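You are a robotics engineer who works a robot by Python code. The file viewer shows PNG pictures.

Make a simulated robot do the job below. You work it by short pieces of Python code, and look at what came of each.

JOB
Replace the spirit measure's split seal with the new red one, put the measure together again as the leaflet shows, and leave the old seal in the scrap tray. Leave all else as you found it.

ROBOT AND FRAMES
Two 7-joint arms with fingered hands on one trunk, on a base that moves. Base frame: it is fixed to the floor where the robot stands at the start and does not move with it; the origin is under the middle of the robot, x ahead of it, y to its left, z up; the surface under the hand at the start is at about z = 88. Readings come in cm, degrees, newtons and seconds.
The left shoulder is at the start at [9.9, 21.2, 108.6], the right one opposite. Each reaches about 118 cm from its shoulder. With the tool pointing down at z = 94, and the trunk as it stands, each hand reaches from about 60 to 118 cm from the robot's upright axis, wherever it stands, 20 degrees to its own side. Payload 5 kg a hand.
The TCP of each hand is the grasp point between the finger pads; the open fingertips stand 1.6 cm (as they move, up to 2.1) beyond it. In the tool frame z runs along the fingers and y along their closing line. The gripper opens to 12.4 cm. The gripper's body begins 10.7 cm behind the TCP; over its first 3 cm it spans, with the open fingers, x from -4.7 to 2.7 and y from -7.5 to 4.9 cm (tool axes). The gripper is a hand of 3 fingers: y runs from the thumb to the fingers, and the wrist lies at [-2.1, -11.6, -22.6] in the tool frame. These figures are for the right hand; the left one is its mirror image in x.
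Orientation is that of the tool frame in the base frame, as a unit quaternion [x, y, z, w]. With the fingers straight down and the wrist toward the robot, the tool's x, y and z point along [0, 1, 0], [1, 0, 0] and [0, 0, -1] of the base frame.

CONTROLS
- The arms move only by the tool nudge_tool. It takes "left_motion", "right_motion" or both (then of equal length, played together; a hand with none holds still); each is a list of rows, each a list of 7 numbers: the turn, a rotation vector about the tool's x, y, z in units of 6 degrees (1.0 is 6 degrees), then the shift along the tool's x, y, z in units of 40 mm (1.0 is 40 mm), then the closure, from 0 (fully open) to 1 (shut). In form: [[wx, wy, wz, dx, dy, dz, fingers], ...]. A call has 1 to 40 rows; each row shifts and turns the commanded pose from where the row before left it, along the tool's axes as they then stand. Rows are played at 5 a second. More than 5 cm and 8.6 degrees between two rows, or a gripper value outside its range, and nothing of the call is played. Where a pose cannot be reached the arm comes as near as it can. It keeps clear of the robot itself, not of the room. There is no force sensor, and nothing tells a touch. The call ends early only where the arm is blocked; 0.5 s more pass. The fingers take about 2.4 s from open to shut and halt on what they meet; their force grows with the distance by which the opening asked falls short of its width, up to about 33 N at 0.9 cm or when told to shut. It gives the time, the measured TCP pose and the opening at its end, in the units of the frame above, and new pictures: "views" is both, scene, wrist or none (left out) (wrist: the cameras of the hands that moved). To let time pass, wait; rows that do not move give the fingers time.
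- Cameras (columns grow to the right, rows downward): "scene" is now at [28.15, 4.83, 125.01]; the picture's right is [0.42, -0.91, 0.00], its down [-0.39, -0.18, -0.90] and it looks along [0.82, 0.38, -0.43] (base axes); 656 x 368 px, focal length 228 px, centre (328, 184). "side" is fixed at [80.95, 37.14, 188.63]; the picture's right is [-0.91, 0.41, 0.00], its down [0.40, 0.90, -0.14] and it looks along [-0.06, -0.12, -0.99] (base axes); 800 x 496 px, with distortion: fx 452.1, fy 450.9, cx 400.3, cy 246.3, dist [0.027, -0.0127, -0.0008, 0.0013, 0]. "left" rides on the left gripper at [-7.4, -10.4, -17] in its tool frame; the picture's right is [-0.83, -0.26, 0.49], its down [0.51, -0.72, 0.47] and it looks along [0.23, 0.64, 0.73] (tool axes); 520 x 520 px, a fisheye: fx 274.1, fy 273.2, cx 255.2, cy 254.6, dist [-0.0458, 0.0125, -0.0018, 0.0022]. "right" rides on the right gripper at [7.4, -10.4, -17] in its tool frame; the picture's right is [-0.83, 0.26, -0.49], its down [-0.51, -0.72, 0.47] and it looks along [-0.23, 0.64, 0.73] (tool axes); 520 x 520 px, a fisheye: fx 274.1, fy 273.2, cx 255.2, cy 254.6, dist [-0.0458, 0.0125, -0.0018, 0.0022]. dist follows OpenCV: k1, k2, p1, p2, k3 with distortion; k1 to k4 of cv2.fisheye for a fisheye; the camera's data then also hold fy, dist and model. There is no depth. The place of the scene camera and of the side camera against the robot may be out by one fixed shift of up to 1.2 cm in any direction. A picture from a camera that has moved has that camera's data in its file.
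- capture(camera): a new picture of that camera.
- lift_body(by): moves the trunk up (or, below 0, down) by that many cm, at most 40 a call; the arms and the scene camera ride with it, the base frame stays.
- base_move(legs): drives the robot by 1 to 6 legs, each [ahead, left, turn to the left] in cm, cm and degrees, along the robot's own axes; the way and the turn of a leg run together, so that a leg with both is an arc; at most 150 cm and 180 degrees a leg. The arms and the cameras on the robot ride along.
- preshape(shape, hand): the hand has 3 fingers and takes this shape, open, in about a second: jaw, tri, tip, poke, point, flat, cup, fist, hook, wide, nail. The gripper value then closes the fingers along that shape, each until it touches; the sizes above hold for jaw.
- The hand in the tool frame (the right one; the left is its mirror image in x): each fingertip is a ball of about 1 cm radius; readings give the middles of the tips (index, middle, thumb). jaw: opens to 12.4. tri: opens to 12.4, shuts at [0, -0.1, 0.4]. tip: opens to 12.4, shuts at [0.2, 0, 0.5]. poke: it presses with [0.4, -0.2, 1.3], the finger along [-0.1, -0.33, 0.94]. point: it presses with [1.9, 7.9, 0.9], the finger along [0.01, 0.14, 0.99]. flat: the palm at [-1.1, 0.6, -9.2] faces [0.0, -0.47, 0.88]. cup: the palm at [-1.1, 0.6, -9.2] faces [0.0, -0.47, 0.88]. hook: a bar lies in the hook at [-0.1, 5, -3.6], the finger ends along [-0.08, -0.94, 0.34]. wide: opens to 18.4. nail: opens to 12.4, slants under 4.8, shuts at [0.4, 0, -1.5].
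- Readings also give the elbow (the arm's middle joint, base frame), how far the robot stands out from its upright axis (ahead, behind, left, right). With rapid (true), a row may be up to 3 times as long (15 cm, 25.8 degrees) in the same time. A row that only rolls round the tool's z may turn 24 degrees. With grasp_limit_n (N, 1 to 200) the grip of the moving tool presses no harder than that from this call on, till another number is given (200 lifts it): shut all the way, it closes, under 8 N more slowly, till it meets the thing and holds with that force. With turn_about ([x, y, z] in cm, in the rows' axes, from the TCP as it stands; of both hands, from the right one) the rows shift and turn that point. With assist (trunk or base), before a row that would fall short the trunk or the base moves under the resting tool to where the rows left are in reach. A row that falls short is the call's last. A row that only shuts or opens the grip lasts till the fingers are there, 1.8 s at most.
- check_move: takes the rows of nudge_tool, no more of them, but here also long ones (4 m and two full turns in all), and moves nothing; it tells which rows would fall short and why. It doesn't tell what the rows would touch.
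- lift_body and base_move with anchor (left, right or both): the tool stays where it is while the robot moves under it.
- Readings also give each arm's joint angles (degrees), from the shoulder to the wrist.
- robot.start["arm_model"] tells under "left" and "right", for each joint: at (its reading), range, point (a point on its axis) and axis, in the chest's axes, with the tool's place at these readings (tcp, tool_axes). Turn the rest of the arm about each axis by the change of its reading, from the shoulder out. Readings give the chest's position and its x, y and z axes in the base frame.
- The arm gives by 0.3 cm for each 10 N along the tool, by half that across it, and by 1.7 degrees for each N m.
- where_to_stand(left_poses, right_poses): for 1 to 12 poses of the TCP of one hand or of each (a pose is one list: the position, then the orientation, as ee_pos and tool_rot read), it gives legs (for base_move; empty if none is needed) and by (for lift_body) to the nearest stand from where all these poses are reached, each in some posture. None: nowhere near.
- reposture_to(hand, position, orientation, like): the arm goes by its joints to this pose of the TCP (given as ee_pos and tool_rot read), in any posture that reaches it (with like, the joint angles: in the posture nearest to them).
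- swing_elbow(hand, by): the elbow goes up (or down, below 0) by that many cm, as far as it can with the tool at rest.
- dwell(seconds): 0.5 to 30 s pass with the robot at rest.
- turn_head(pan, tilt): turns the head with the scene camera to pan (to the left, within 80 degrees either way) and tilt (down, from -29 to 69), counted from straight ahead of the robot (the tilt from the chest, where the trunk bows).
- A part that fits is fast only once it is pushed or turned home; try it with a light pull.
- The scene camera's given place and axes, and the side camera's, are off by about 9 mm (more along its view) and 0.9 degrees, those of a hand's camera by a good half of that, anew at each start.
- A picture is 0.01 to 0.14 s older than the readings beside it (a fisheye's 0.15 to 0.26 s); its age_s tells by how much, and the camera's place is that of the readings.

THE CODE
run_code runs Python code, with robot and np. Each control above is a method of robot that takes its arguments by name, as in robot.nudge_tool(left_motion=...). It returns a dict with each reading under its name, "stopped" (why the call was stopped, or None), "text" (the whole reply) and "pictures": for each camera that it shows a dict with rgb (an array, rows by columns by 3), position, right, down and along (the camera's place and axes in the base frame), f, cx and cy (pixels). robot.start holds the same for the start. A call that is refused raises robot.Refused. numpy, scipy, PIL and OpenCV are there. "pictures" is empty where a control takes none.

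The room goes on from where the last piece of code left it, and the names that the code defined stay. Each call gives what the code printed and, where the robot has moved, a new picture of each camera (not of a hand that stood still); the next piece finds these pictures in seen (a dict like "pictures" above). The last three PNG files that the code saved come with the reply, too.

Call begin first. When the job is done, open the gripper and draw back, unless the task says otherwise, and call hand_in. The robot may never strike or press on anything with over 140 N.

Request:
begin()

```text
The code runs in /workdir/runs/start0.
clock: 0.0
left_ee_pos: [64.62, 46.07, 116.12]
left_tool_rot: [0.707, 0.707, 0.0, 0.0]
left_gripper_width: 12.38
left_shape: jaw
left_fingertips: [[-0.87, 7.13, 0.35], [1.57, 7.09, 0.55], [-0.02, -7.23, 0.21]]
left_joint angles: [101.3, 60.9, -12.5, 109.5, 70.3, -114.9, 25.5]
left_elbow: [32.91, 62.58, 101.77]
right_ee_pos: [76.12, -9.87, 111.94]
right_tool_rot: [0.707, 0.707, 0.0, 0.0]
right_gripper_width: 12.35
right_shape: jaw
right_fingertips: [[0.86, 6.99, 0.39], [-1.67, 7.23, 0.51], [0.02, -7.15, 0.19]]
right_joint angles: [117.1, 29.3, -43.5, 106.2, 54.1, -115.2, 52.0]
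right_elbow: [52.61, -42.27, 104.56]
trunk travel left (down, up): [-27.5, 28.8]
robot x, y, heading: [0.05, -0.07, 0.0]
stands out: [85.6, 29.7, 71.9, 51.7]
chest position: [8.34, 0.01, 109.93]
chest axes: [[0.8074, 0.0, -0.59], [0.0, 1.0, 0.0], [0.59, 0.0, 0.8074]]
head pan, tilt: [25.0, 25.6]
at 0 s; pictures: scene, right, left, side
```

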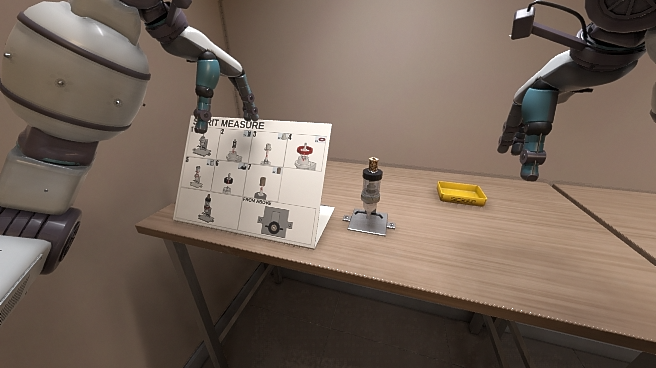

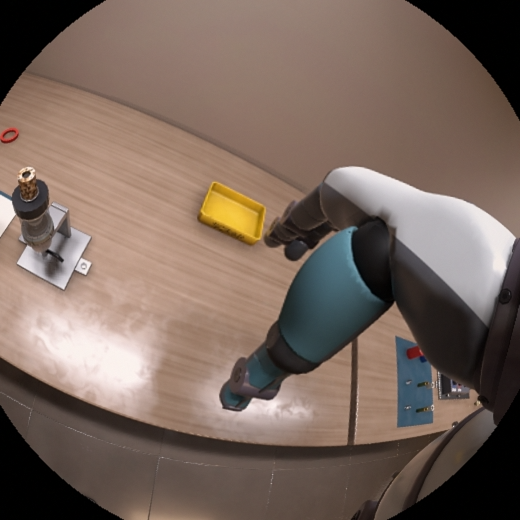

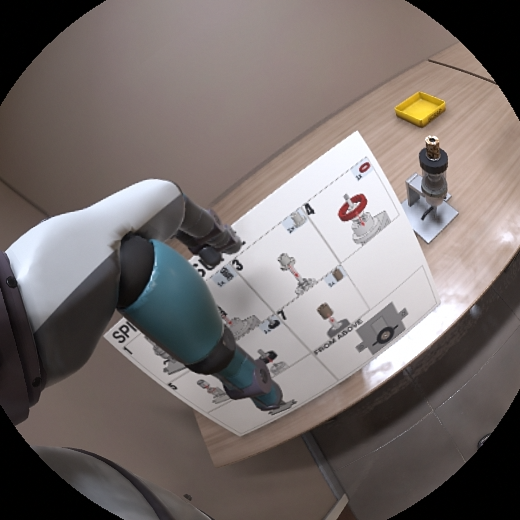

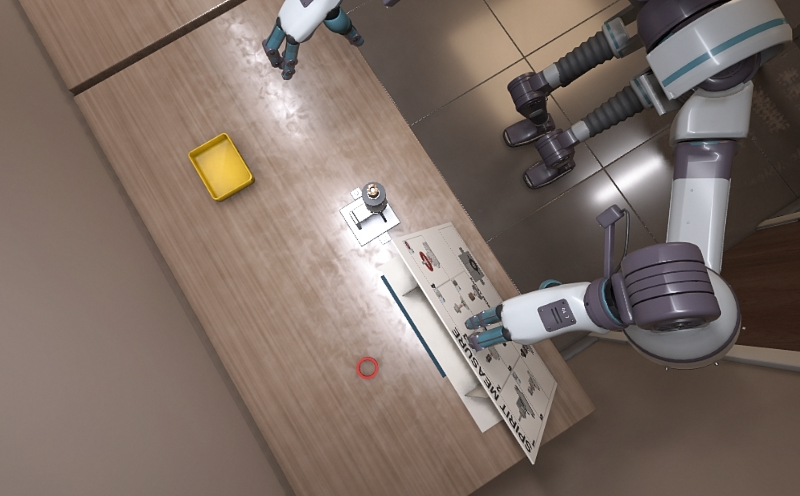

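```python
from PIL import Image
import cv2, json
print(robot.start.keys())
for k,v in robot.start['pictures'].items():
    print(k, {a:(b if a!='rgb' else b.shape) for a,b in v.items()})
def crop(p, box, s, name):
    im = Image.fromarray(p['rgb'] if isinstance(p,dict) else p).crop(box)
    im = im.resize((int(im.width*s), int(im.height*s)), Image.LANCZOS)
    im.save(name)
P=robot.start['pictures']
crop(P['scene'],(160,100,420,260),5,'a.png')
crop(P['left'],(180,110,480,440),3.5,'b.png')
crop(P['side'],(310,150,590,480),3.5,'c.png')
print(robot.start['arm_model'])
```

```text
dict_keys(['stopped', 'text', 'clock', 'left_ee_pos', 'left_tool_rot', 'left_gripper_width', 'left_shape', 'left_fingertips', 'left_joint angles', 'left_elbow', 'right_ee_pos', 'right_tool_rot', 'right_gripper_width', 'right_shape', 'right_fingertips', 'right_joint angles', 'right_elbow', 'trunk travel left (down, up)', 'robot x, y, heading', 'stands out', 'chest position', 'chest axes', 'head pan, tilt', 'pictures', 'arm_model'])
scene {'position': array([ 28.15,   4.83, 125.01]), 'right': array([ 0.4227, -0.9063,  0.    ]), 'down': array([-0.3922, -0.1829, -0.9015]), 'along': array([ 0.817 ,  0.3811, -0.4327]), 'f': 227.7, 'cx': 328.0, 'cy': 184.0, 'age_s': 0.071, 'rgb': (368, 656, 3)}
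right {'position': array([ 65.6 ,  -2.51, 128.84]), 'right': array([ 0.2612, -0.8302,  0.4924]), 'down': array([-0.7211, -0.507 , -0.4723]), 'along': array([ 0.6417, -0.2316, -0.7311]), 'f': 274.1, 'cx': 255.2, 'cy': 254.6, 'fy': 273.2, 'dist': array([-0.0458,  0.0125, -0.0018,  0.0022]), 'model': 'fisheye', 'age_s': 0.224, 'rgb': (520, 520, 3)}
left {'position': array([ 54.1 ,  38.68, 133.2 ]), 'right': array([-0.2613, -0.83  , -0.4928]), 'down': array([-0.721 ,  0.5073, -0.472 ]), 'along': array([ 0.6418,  0.232 , -0.731 ]), 'f': 274.1, 'cx': 255.2, 'cy': 254.6, 'fy': 273.2, 'dist': array([-0.0458,  0.0125, -0.0018,  0.0022]), 'model': 'fisheye', 'age_s': 0.195, 'rgb': (520, 520, 3)}
side {'position': array([ 80.95,  37.14, 188.63]), 'right': array([-0.913 ,  0.4079,  0.    ]), 'down': array([ 0.4041,  0.9046, -0.1353]), 'along': array([-0.0552, -0.1235, -0.9908]), 'f': 452.1, 'cx': 400.3, 'cy': 246.3, 'fy': 450.9, 'dist': array([ 0.027 , -0.0127, -0.0008,  0.0013,  0.    ]), 'model': 'radial', 'age_s': 0.072, 'rgb': (496, 800, 3)}
{'left': {'at': [101.32, 60.94, -12.48, 109.51, 70.33, -114.86, 25.53], 'range': [[-66.0, 170.0], [-23.0, 147.0], [-147.0, 147.0], [2.0, 144.0], [-164.0, 164.0], [-115.0, 115.0], [-172.0, 172.0]], 'point': [[2.0, 12.79, 0.0], [2.0, 21.17, 0.0], [8.84, 33.72, 1.37], [24.76, 62.61, 8.13], [24.03, 59.92, 22.44], [19.08, 48.18, 49.64], [24.34, 48.18, 48.04]], 'axis': [[0.0, -1.0, 0.0], [-0.1963, 0.0, 0.9805], [-0.4763, -0.8741, -0.0954], [0.8793, -0.4742, -0.0444], [0.1651, 0.3909, -0.9055], [-0.1248, -0.9024, -0.4123], [-0.9571, 0.0, 0.2897]], 'slides': [False, False, False, False, False, False, False], 'tcp': [41.73, 46.05, 38.26], 'tool_axes': [[-0.0001, 1.0, -0.0002], [0.8074, 0.0002, 0.59], [0.59, -0.0001, -0.8074]]}, 'right': {'at': [117.1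, 29.28, -43.51, 106.16, 54.09, -115.17, 51.97], 'range': [[-66.0, 170.0], [-23.0, 147.0], [-147.0, 147.0], [2.0, 144.0], [-164.0, 164.0], [-115.0, 115.0], [-172.0, 172.0]], 'point': [[2.0, -12.8, 0.0], [2.0, -21.17, 0.0], [13.14, -28.19, 5.7], [39.04, -42.41, 21.88], [38.21, -33.43, 33.33], [30.84, -12.02, 53.06], [36.11, -12.02, 51.46]], 'axis': [[0.0, -1.0, 0.0], [0.4556, 0.0, -0.8902], [0.7765, -0.4891, 0.3974], [-0.6294, -0.6326, 0.4513], [-0.2455, 0.7129, 0.6569], [0.228, -0.6161, 0.7539], [0.9572, -0.0001, -0.2896]], 'slides': [False, False, False, False, False, False, False], 'tcp': [53.5, -9.89, 41.68], 'tool_axes': [[0.0001, 1.0, 0.0], [0.8073, -0.0001, 0.5902], [0.5902, -0.0001, -0.8073]]}}
at 0 s; pictures: a.png, b.png, c.png
```

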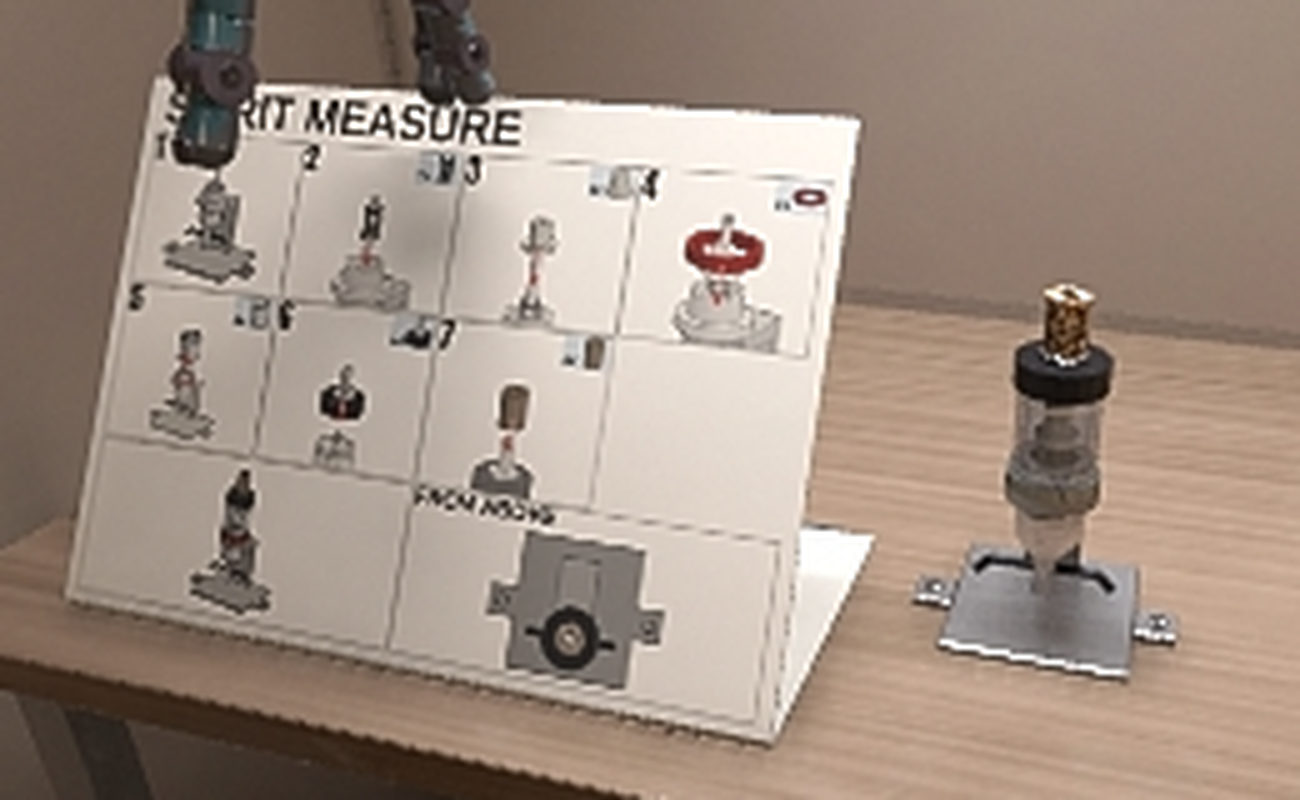

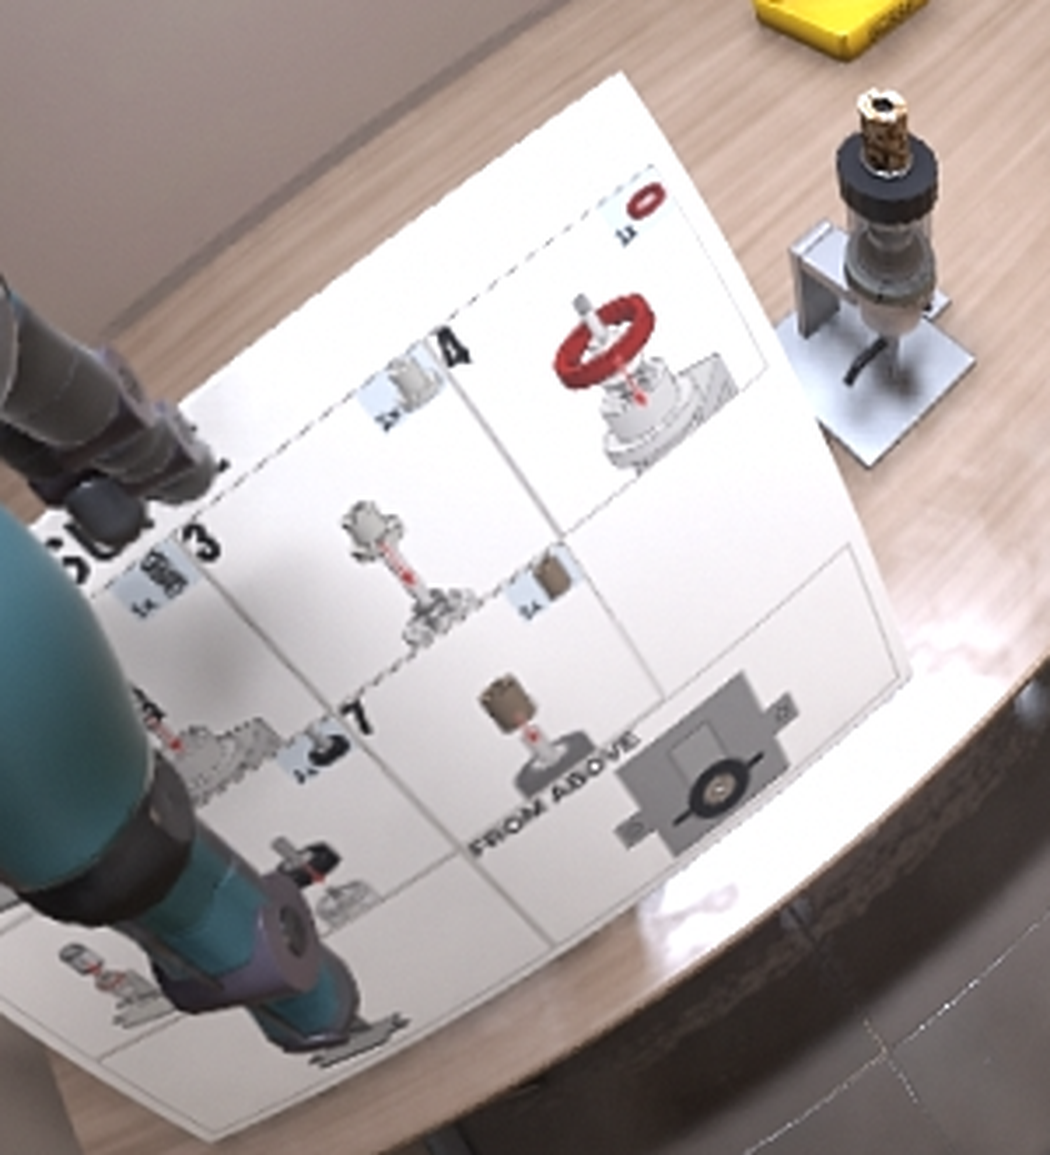

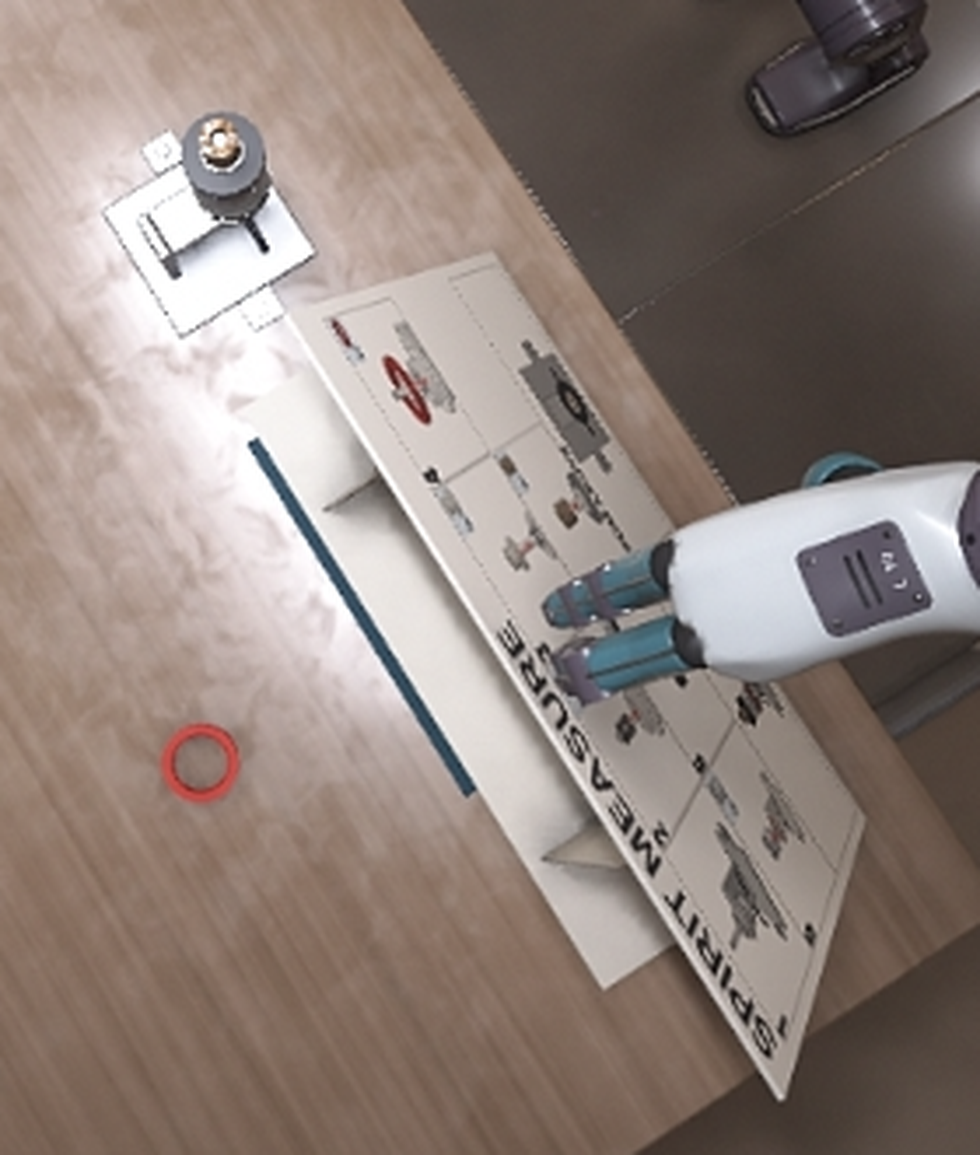

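```python
from scipy.spatial.transform import Rotation as Rot
np.set_printoptions(precision=2, suppress=True, linewidth=150)
def Kmat(p): return np.array([[p['f'],0,p['cx']],[0,p.get('fy',p['f']),p['cy']],[0,0,1.]])
def Rcam(p): return np.array([p['right'],p['down'],p['along']]).T
def ray(p,uv):
    uv=np.array(uv,float).reshape(1,1,2)
    m=p.get('model')
    if m=='fisheye': n=cv2.fisheye.undistortPoints(uv,Kmat(p),np.array(p['dist'],float))[0,0]
    elif m=='radial': n=cv2.undistortPoints(uv,Kmat(p),np.array(p['dist'],float))[0,0]
    else: n=np.array([(uv[0,0,0]-p['cx'])/p['f'],(uv[0,0,1]-p['cy'])/p['f']])
    d=Rcam(p)@np.array([n[0],n[1],1]); return np.array(p['position'],float), d/np.linalg.norm(d)
def proj(p,X):
    X=np.array(X,float); sh=X.shape[:-1]
    c=(X.reshape(-1,3)-p['position'])@Rcam(p)
    m=p.get('model'); fy=p.get('fy',p['f'])
    if m=='fisheye':
        r=np.hypot(c[:,0],c[:,1])+1e-9; th=np.arctan2(r,c[:,2]); k=p['dist']
        td=th*(1+k[0]*th**2+k[1]*th**4+k[2]*th**6+k[3]*th**8)
        x=td*c[:,0]/r; y=td*c[:,1]/r
    else:
        x=c[:,0]/c[:,2]; y=c[:,1]/c[:,2]
        if m=='radial':
            k1,k2,p1,p2,k3=p['dist']; r2=x*x+y*y; g=1+k1*r2+k2*r2**2+k3*r2**3
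            x,y=x*g+2*p1*x*y+p2*(r2+2*x*x), y*g+p1*(r2+2*y*y)+2*p2*x*y
    return np.stack([p['f']*x+p['cx'],fy*y+p['cy']],-1).reshape(sh+(2,))
def onz(p,uv,z):
    o,d=ray(p,uv); return o+d*(z-o[2])/d[2]
def tri(obs):
    A=np.zeros((3,3)); b=np.zeros(3); rs=[]
    for p,uv in obs:
        o,d=ray(p,uv); M=np.eye(3)-np.outer(d,d); A+=M; b+=M@o; rs.append((M,o))
    X=np.linalg.solve(A,b); return X,np.array([np.linalg.norm(M@(X-o)) for M,o in rs])
print('cork top',tri([(P['scene'],(373.6,158.5)),(P['left'],(432,139.5)),(P['right'],(27,174)),(P['side'],(372.5,189.5))]))
print('ring',tri([(P['right'],(9.5,135)),(P['side'],(367.5,368))]))
for n,uv in dict(ring=(367.5,368),tray=(222,166),tr1=(189,153),tr2=(225,133),tr3=(255,180),tr4=(217,202),plate1=(339.5,211),plate2=(362,246),plate3=(400,222),tab_c=(595,410),tab_e=(400,110),tab_b=(75,95),tab_b2=(295,495),lf1=(452,223),lf2=(557,384),lf3=(483,432),lf4=(378,268)).items():
    print(n,onz(P['side'],uv,88))
print('leaf top R',tri([(P['scene'],(332,123.5)),(P['left'],(357,130)),(P['side'],(390,237))]))
print('leaf top L',tri([(P['scene'],(191,115)),(P['side'],(533,464))]))
print('leaf bot R',tri([(P['scene'],(314,248)),(P['left'],(440,304)),(P['side'],(452,223))]))
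print('leaf bot L',tri([(P['scene'],(173,219)),(P['left'],(241,436)),(P['side'],(557,384))]))
```

```text
cork top (array([ 77.38,  16.2 , 107.74]), array([0.09, 0.95, 0.15, 1.01]))
ring (array([92.57, 45.84, 89.75]), array([0.08, 0.08]))
ring [92.7  46.03 88.  ]
tray [105.11  -9.09  88.  ]
tr1 [110.89 -15.04  88.  ]
tr2 [101.61 -16.19  88.  ]
tr3 [99.44 -2.96 88.  ]
tr4 [109.2   -1.65  88.  ]
plate1 [84.64 11.57 88.  ]
plate2 [83.17 21.02 88.  ]
plate3 [73.14 19.49 88.  ]
tab_c [51.98 73.61 88.  ]
tab_e [62.28 -4.85 88.  ]
tab_b [130.06 -38.84  88.  ]
tab_b2 [116.67  63.4   88.  ]
lf1 [62.5 24.5 88. ]
lf2 [56.88 65.6  88.  ]
lf3 [75.61 68.07 88.  ]
lf4 [81.89 27.04 88.  ]
leaf top R (array([ 78.12,  27.03, 114.7 ]), array([0.1 , 1.21, 1.26]))
leaf top L (array([ 71.85,  67.35, 114.74]), array([0.26, 0.26]))
leaf bot R (array([63.25, 25.31, 89.21]), array([0.55, 1.11, 0.83]))
leaf bot L (array([57.3 , 65.6 , 89.68]), array([0.42, 0.82, 0.46]))
at 0 s; pictures: none, as the robot has not moved
```

```python
ST=dict(robot.start)
CL={'left':0.0,'right':0.0}
def upd(r):
    for k,v in r.items():
        if k not in('pictures',): ST[k]=v
    if r.get('stopped'): print('STOPPED:',r['stopped'])
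    return r
def pose(h): return np.array(ST[h+'_ee_pos'],float), Rot.from_quat(ST[h+'_tool_rot'])
RD=Rot.from_matrix(np.array([[0,1,0],[1,0,0],[0,0,-1]]).T)
def ori(yaw=0,pitch=0,roll=0):
    # roll about vertical before pitching; pitch>0: fingers lean forward; yaw about the vertical
    return Rot.from_euler('z',yaw,degrees=True)*Rot.from_euler('y',-pitch,degrees=True)*Rot.from_euler('z',roll,degrees=True)*RD
def rows_to(p0,R0,p1,R1,cl,step=2.0,astep=6.0,n=None):
    p0=np.array(p0,float);p1=np.array(p1,float)
    rv=(R0.inv()*R1).as_rotvec()
    if n is None: n=max(1,int(np.ceil(np.linalg.norm(p1-p0)/step-1e-6)),int(np.ceil(np.degrees(np.linalg.norm(rv))/astep-1e-6)))
    rows=[]
    for i in range(n):
        Ri=R0*Rot.from_rotvec(rv*i/n)
        d=Ri.inv().apply((p1-p0)/n)
        rows.append([*(np.degrees(rv)/n/6),*(d/4),cl])
    return [[float(x) for x in r] for r in rows]
def play(h,rows,**kw):
    r=None
    for i in range(0,len(rows),40):
        r=upd(robot.nudge_tool(**{h+'_motion':rows[i:i+40]},**kw))
        if r.get('stopped'): break
    CL[h]=rows[-1][6]
    return r
def show(h):
    p,R=pose(h); print(h,'pos',p,'z',R.apply([0,0,1]),'y',R.apply([0,1,0]),'w',ST[h+'_gripper_width'],'j',ST[h+'_joint angles'],'t',ST['clock'])
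def go(h,p=None,R=None,cl=None,step=2.0,astep=6.0,quiet=False,**kw):
    p0,R0=pose(h)
    p=p0 if p is None else np.array(p,float); R=R0 if R is None else R
    r=play(h,rows_to(p0,R0,p,R,CL[h] if cl is None else cl,step,astep),**kw)
    p2,R2=pose(h)
    if not quiet: print('err',p2-p,'ang %.1f'%np.degrees((R.inv()*R2).magnitude()),end=' | '); show(h)
    return r
def chk(h,wps):
    p0,R0=pose(h); rows=[]
    for p,R in wps:
        rows+=rows_to(p0,R0,p,R,CL[h],step=8,astep=15); p0,R0=np.array(p,float),R
    r=robot.check_move(**{h+'_motion':rows}); print(r['text']); return r
chk('left',[((55,50,116),ori(0,10)),((52,52,104),ori(0,20))])
chk('right',[((70,0,112),ori(20,20))])
```

```text
every row is in reach
left fingertips at the last pose, as now bent (base frame): [[58.7, 51.1, 106.0], [58.8, 53.6, 105.9], [45.2, 52.0, 101.3]]
every row is in reach
right fingertips at the last pose, as now bent (base frame): [[76.0, 3.2, 114.0], [77.0, 0.9, 113.9], [63.7, -2.3, 109.3]]
at 0 s; pictures: scene, side
```

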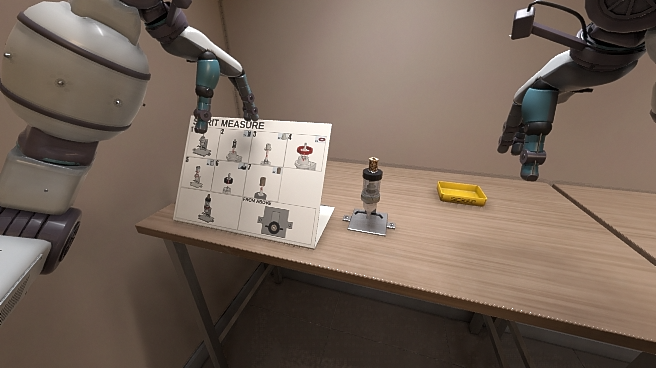

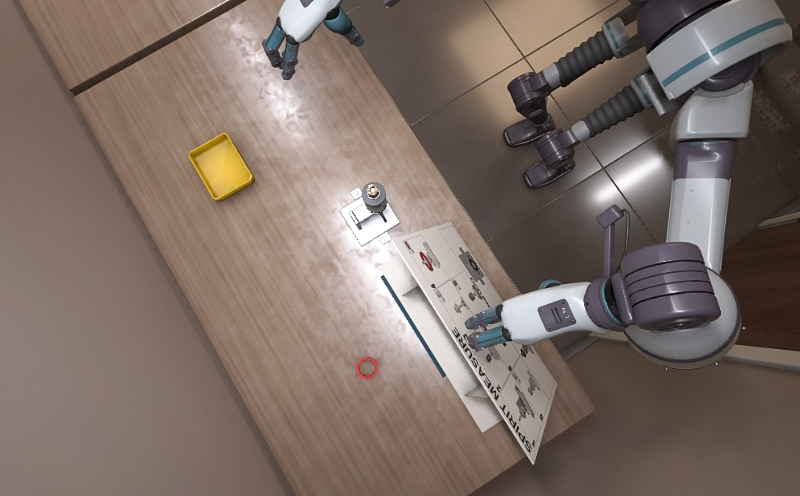

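```python
go('left',(57,55,116),ori(5,10),cl=0.9)
go('left',(58,60,104),ori(10,10),cl=0.9)
def cap(c):
    r=robot.capture(camera=c); upd(r); return r['pictures'][c]
def rect(p,o,ex,ey,w,h,s,name=None):
    # picture of the plane o+a*ex+b*ey, a in 0..w (right), b in 0..h (down)
    a,b=np.meshgrid(np.arange(int(w*s))/s,np.arange(int(h*s))/s)
    X=np.array(o)+a[...,None]*np.array(ex)+b[...,None]*np.array(ey)
    uv=proj(p,X).astype(np.float32)
    im=cv2.remap(p['rgb'],uv[...,0],uv[...,1],cv2.INTER_CUBIC)
    if name: Image.fromarray(im).save(name)
    return im
TL=np.array([71.85,67.35,114.74]);TR=np.array([78.12,27.03,114.7]);BL=np.array([57.3,65.6,89.4])
ex=(TR-TL)/np.linalg.norm(TR-TL); ey=(BL-TL)/np.linalg.norm(BL-TL)
L1=cap('left')
rect(L1,TL-ex-ey,ex,ey,43,32,32,'a.png');
```

```text
err [-0.18 -0.15  0.07] ang 0.2 | left pos [ 56.82  54.85 116.07] z [ 0.17  0.01 -0.98] y [0.98 0.08 0.17] w 1.27 j [90.4, 105.2, -23.9, 117.2, 93.1, -70.1, 26.4] t 2.5
err [-0.07  0.32 -0.08] ang 0.2 | left pos [ 57.93  60.32 103.92] z [ 0.17  0.03 -0.98] y [0.97 0.17 0.17] w 1.3 j [91.4, 111.2, -44.8, 119.4, 84.7, -52.2, 30.6] t 4.4
at 4 s; pictures: scene, left, side, a.png
```

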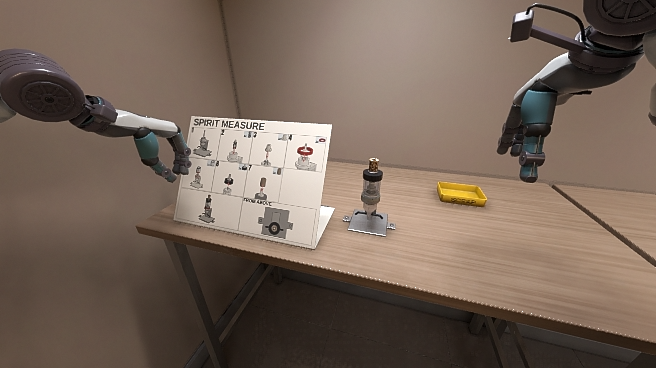

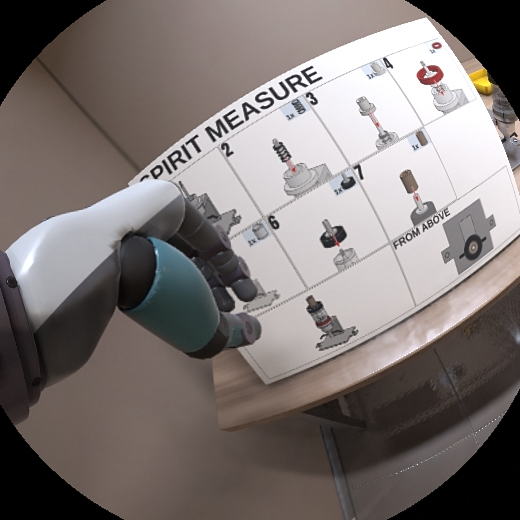

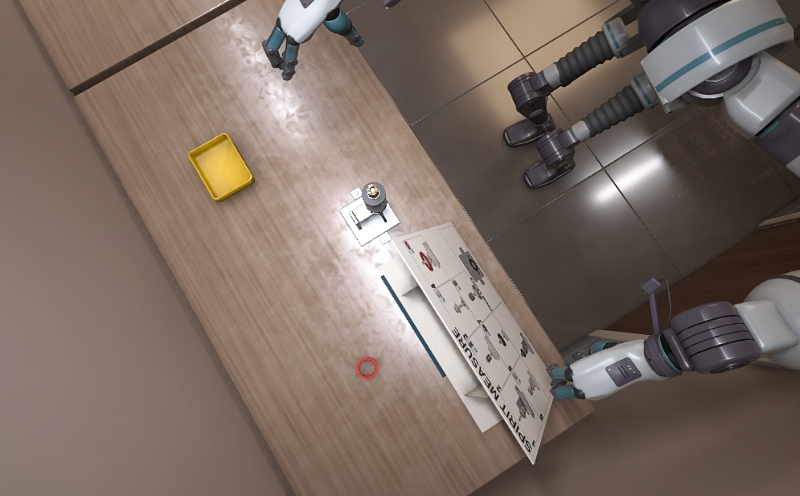

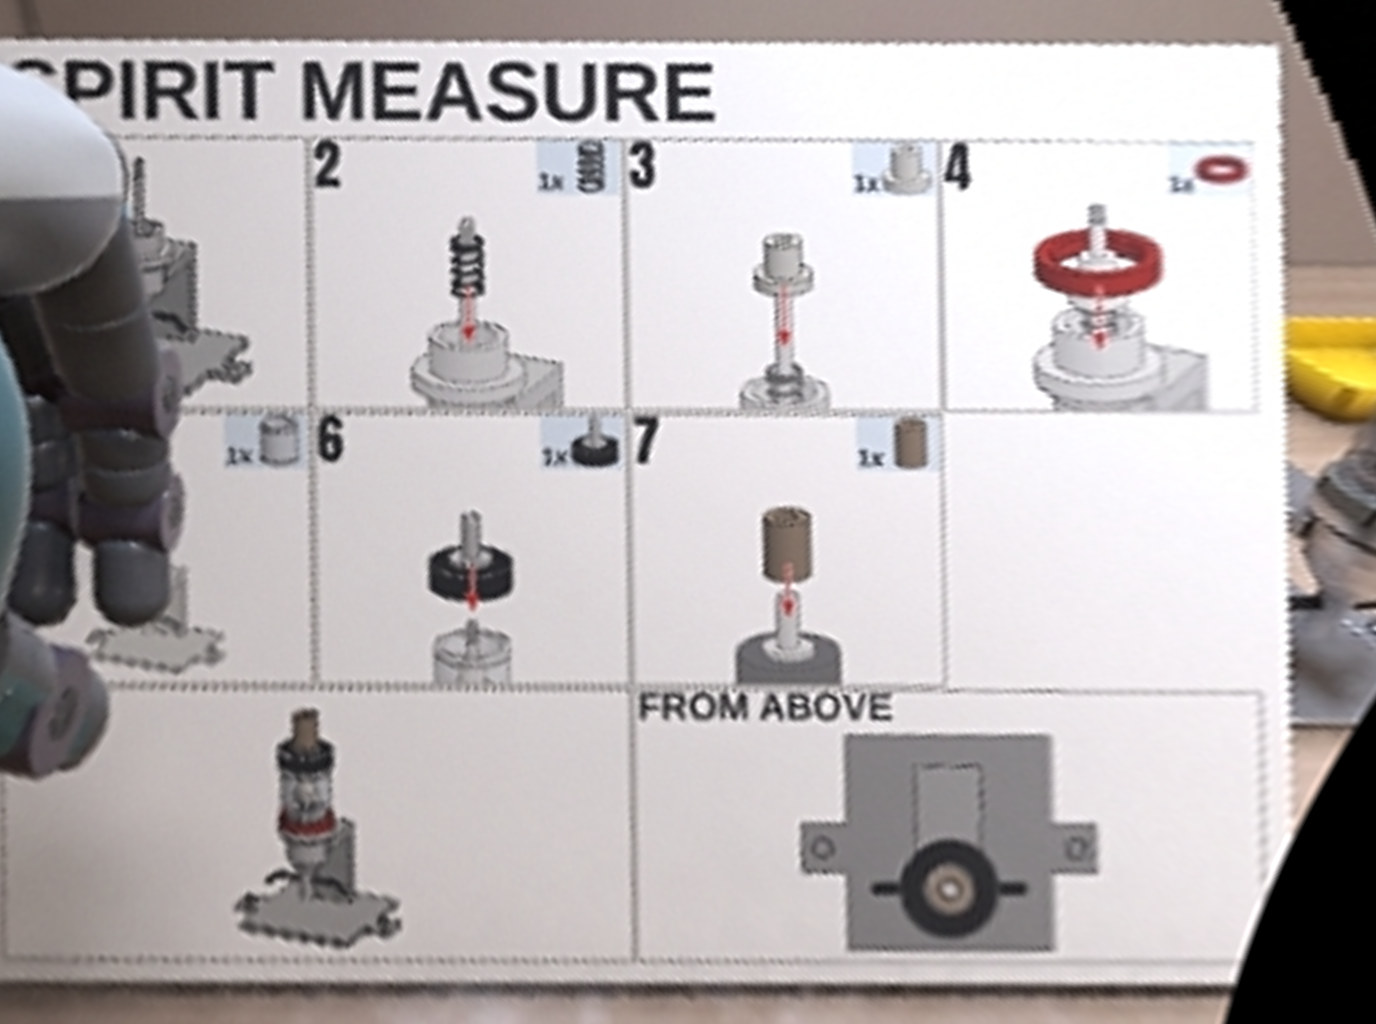

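```python
go('left',(60,72,104),ori(10,5))
L2=cap('left')
rect(L2,TL-ex+ey*2,ex,ey,23,28,45,'a.png');
```

```text
err [ 0.15 -0.16  0.12] ang 0.3 | left pos [ 60.15  71.84 104.12] z [ 0.08  0.02 -1.  ] y [0.98 0.18 0.09] w 1.3 j [89.8, 105.3, -42.4, 100.6, 93.1, -59.0, 11.9] t 6.1
at 6 s; pictures: scene, left, side, a.png
```

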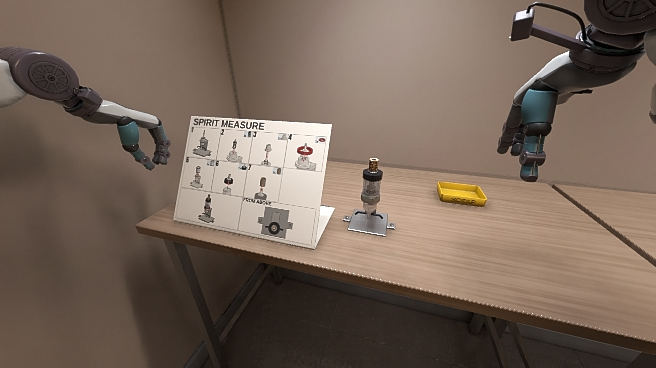

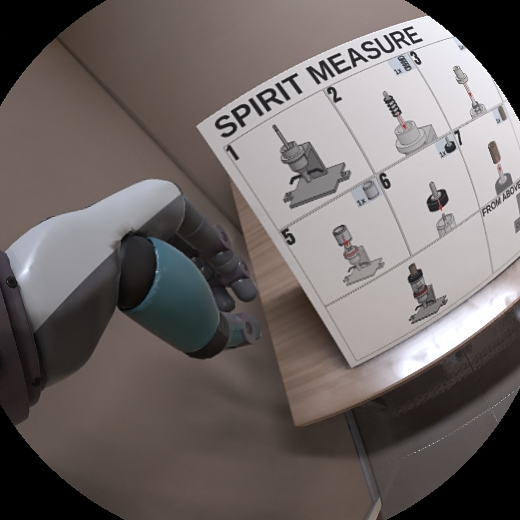

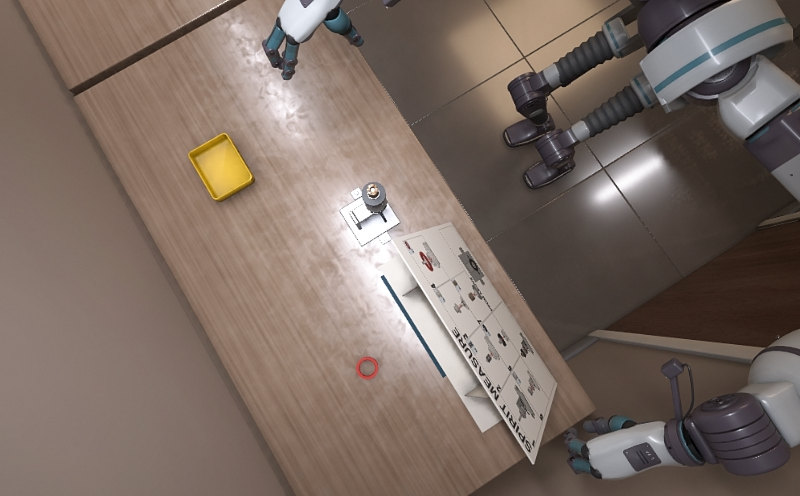

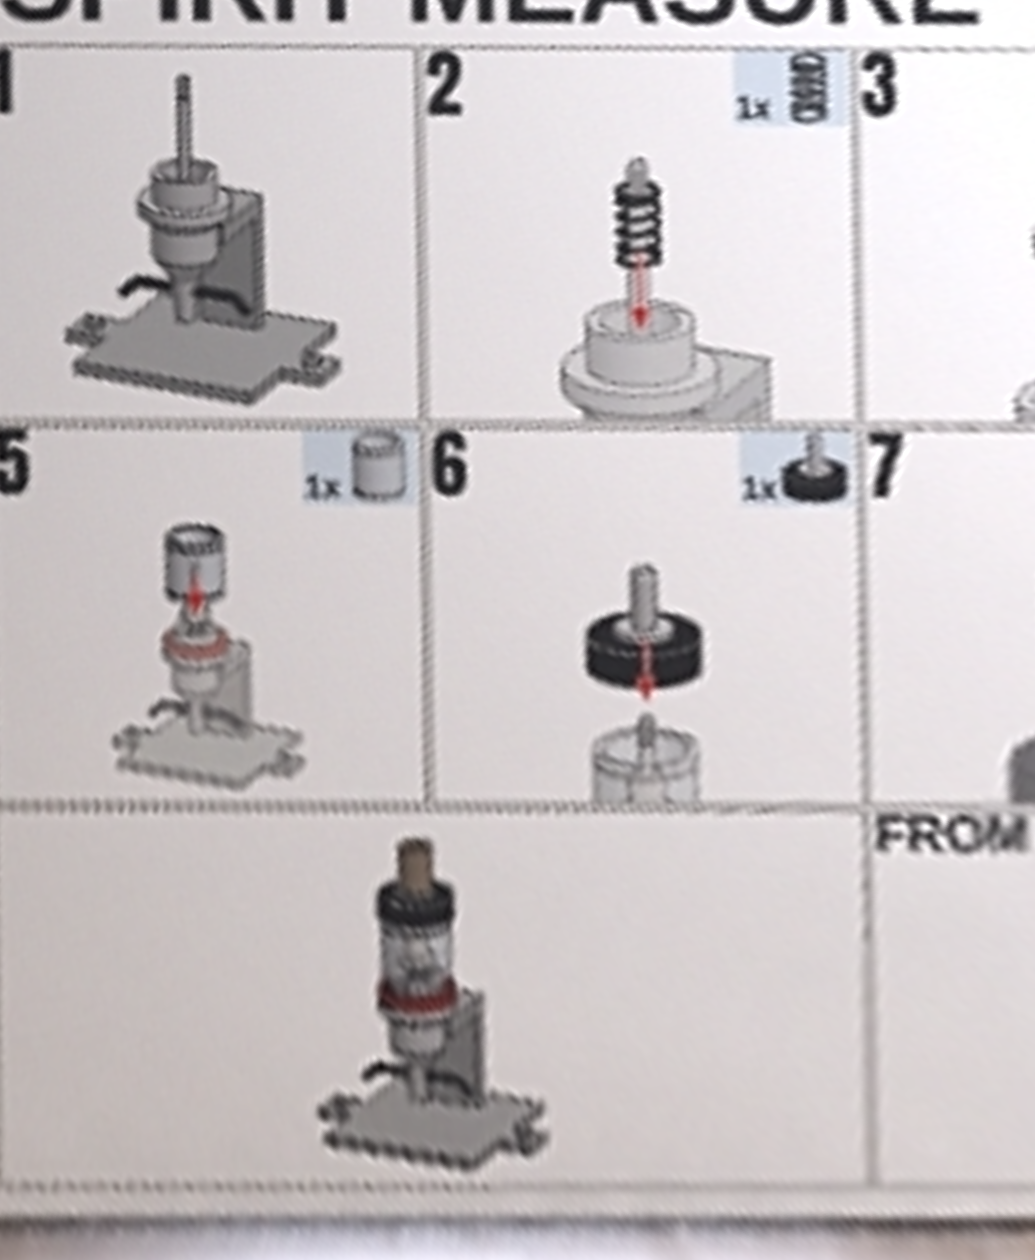

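```python
go('right',(76,-2,110),ori(0,25),cl=0.9)
R1=cap('right')
go('right',(79,4,100),ori(0,45))
R2=cap('right')
def vview(p,c,w=12,z0=87,z1=110,s=50,name=None,grid=True):
    c=np.array([c[0],c[1],0.]); d=c-p['position']; d[2]=0; d/=np.linalg.norm(d)
    e=np.array([d[1],-d[0],0]); o=c-e*w/2+np.array([0,0,z1])
    im=rect(p,o,e,[0,0,-1],w,z1-z0,s).copy()
    if grid:
        for z in range(int(np.ceil(z0)),int(z1)+1):
            y=int((z1-z)*s); cv2.line(im,(0,y),(14,y),(0,255,0),1); cv2.putText(im,str(z),(16,y+4),0,0.4,(0,255,0),1)
        for a in range(-int(w/2),int(w/2)+1):
            x=int((a+w/2)*s); cv2.line(im,(x,0),(x,12 if a else 30),(0,255,0),1); cv2.line(im,(x,im.shape[0]-(12 if a else 30)),(x,im.shape[0]),(0,255,0),1)
    if name: Image.fromarray(im).save(name)
    return im
AX=np.array([77.4,16.2])
Image.fromarray(np.hstack([vview(R1,AX),vview(R2,AX)])).save('a.png')
```

```text
err [-0.12 -0.01  0.03] ang 0.3 | right pos [ 75.88  -2.01 110.03] z [ 0.42  0.   -0.91] y [ 0.91 -0.    0.42] w 4.81 j [120.8, 32.2, -61.1, 120.5, 36.1, -100.9, 67.9] t 7.6
err [ 0.04 -0.16 -0.04] ang 0.3 | right pos [79.04  3.84 99.96] z [ 0.71 -0.   -0.7 ] y [0.7  0.   0.71] w 1.24 j [112.2, 29.3, -76.3, 122.8, 0.5, -92.9, 78.0] t 9.6
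at 10 s; pictures: scene, right, side, a.png
```

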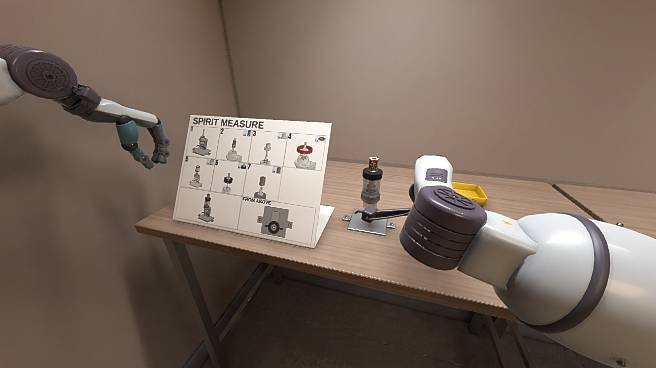

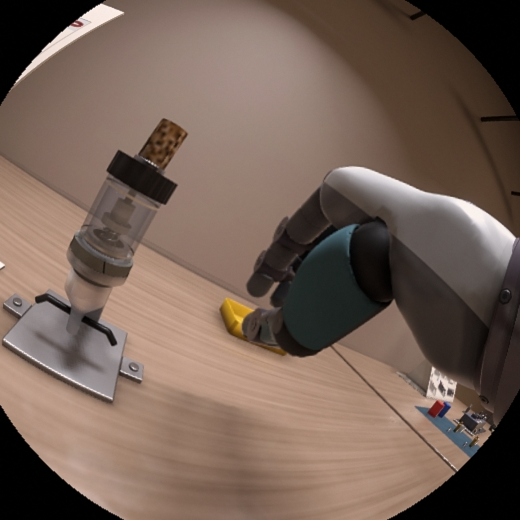

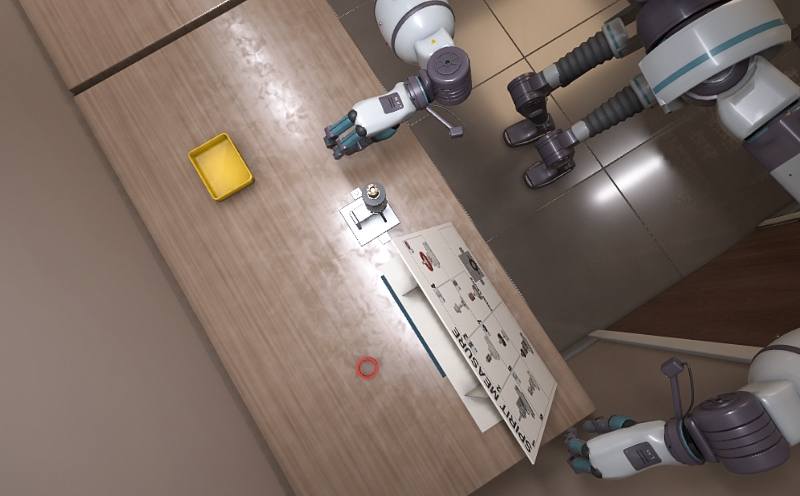

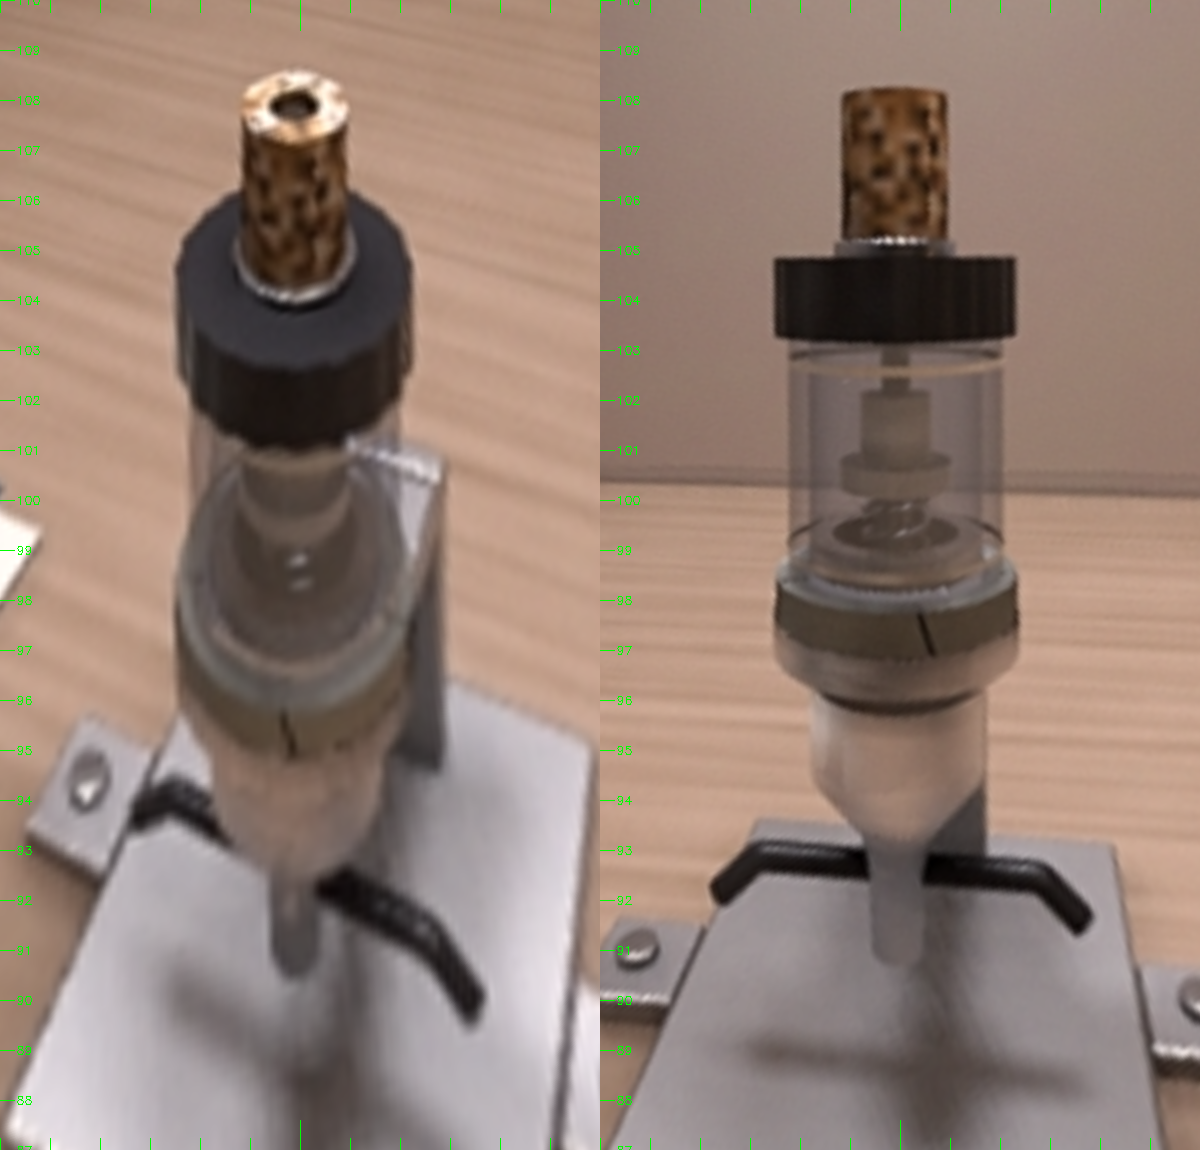

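```python
r=chk('right',[((78,2,116),ori(0,20)),((77,10,118),ori(45,0)),((77.4,16,116),ori(90,0)),((77.4,16,98),ori(90,0))])
print({k:v for k,v in r.items() if k not in('pictures',)})
r=chk('right',[((78,2,116),ori(0,20)),((77,10,118),ori(45,0)),((77.4,16,116),ori(100,0)),((77.4,16,98),ori(100,0)),((77.4,16,110),ori(100,0)),((77.4,0,110),ori(100,0)),((77.4,0,89),ori(100,0))])
r=chk('right',[((78,2,116),ori(0,20)),((77,10,118),ori(45,0)),((77.4,16,116),ori(60,0)),((77.4,16,98),ori(60,0)),((77.4,16,110),ori(60,0)),((77.4,0,110),ori(60,0)),((77.4,0,89),ori(60,0))])
print(onz(P['side'],(505,135),3),onz(P['side'],(525,180),3))
print(ST['right_elbow'],ST['chest position'],ST['chest axes'])
```

```text
every row is in reach
right fingertips at the last pose, as now bent (base frame): [[76.6, 17.7, 97.5], [78.9, 17.7, 97.5], [77.4, 14.4, 97.6]]
{'stopped': None, 'text': 'every row is in reach\nright fingertips at the last pose, as now bent (base frame): [[76.6, 17.7, 97.5], [78.9, 17.7, 97.5], [77.4, 14.4, 97.6]]', 'every row is in reach': '', 'right fingertips at the last pose, as now bent (base frame)': [[76.6, 17.7, 97.5], [78.9, 17.7, 97.5], [77.4, 14.4, 97.6]]}
every row is in reach
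right fingertips at the last pose, as now bent (base frame): [[76.4, 1.6, 88.5], [78.6, 2.0, 88.5], [77.7, -1.5, 88.6]]
every row is in reach
right fingertips at the last pose, as now bent (base frame): [[77.6, 1.9, 88.5], [79.5, 0.8, 88.5], [76.6, -1.3, 88.6]]
[ 10.19 -11.68   3.  ] [11.13  9.63  3.  ]
[52.56, -41.55, 98.76] [8.37, -0.01, 109.65] [[0.8067, 0.0, -0.591], [0.0001, 1.0, 0.0001], [0.591, -0.0001, 0.8067]]
at 10 s; pictures: scene, side
```

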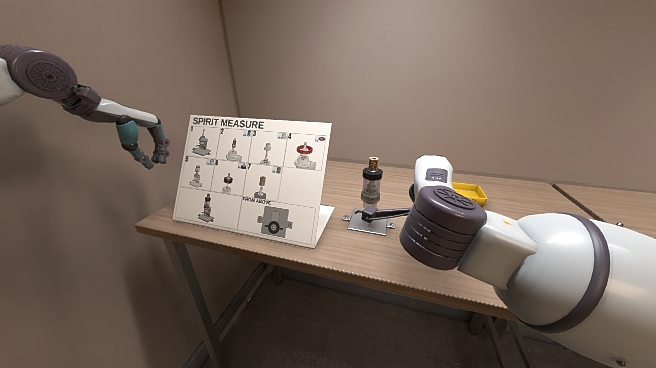

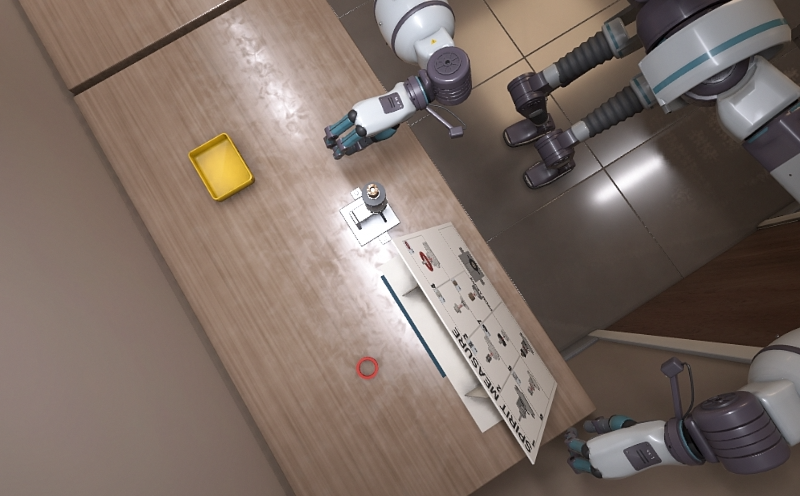

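```python
VW=[]
def snap(h='right',wait=True):
    if wait: upd(robot.dwell(seconds=0.5))
    p=cap(h); p=dict(p); p['tp'],p['tR']=pose(h); p['h']=h
    return p
VW.append(snap())
for p,R in [((81,5,108),ori(20,20)),((84,8,114),ori(45,0)),((85,7,103),ori(90,0))]:
    go('right',p,R); VW.append(snap()); print(ST['right_elbow'])
Image.fromarray(np.vstack([np.hstack([v['rgb'] for v in VW[:2]]),np.hstack([v['rgb'] for v in VW[2:4]])])).save('a.png')
for v in VW: print(v['tR'].inv().apply(v['position']-v['tp']), (v['tR'].inv()*Rot.from_matrix(Rcam(v))).as_rotvec(degrees=True))
```

```text
err [0.13 0.11 0.11] ang 0.2 | right pos [ 81.13   5.11 108.11] z [ 0.32  0.11 -0.94] y [0.88 0.32 0.34] w 1.24 j [122.2, 30.1, -64.8, 108.4, 47.7, -79.1, 52.9] t 11.9
[53.06, -42.39, 107.5]
err [ 0.03  0.09 -0.3 ] ang 0.3 | right pos [ 84.03   8.09 113.7 ] z [ 0.  0. -1.] y [0.7  0.71 0.  ] w 1.24 j [130.1, 18.6, -61.2, 79.4, 78.8, -84.3, 14.0] t 14.1
[55.58, -33.77, 114.04]
err [ 0.09 -0.18  0.07] ang 0.2 | right pos [ 85.09   6.82 103.07] z [-0. -0. -1.] y [-0.  1. -0.] w 1.24 j [122.0, 15.4, -58.0, 66.3, 97.5, -88.2, -38.9] t 16.7
[56.6, -30.96, 107.06]
[  7.42 -10.29 -17.18] [-31.73  48.81 144.24]
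[  7.43 -10.53 -16.92] [-31.67  48.79 144.25]
[  7.48 -10.39 -16.99] [-31.65  48.95 144.18]
[  7.56 -10.21 -17.11] [-31.81  48.82 144.19]
at 17 s; pictures: scene, right, side, a.png
```

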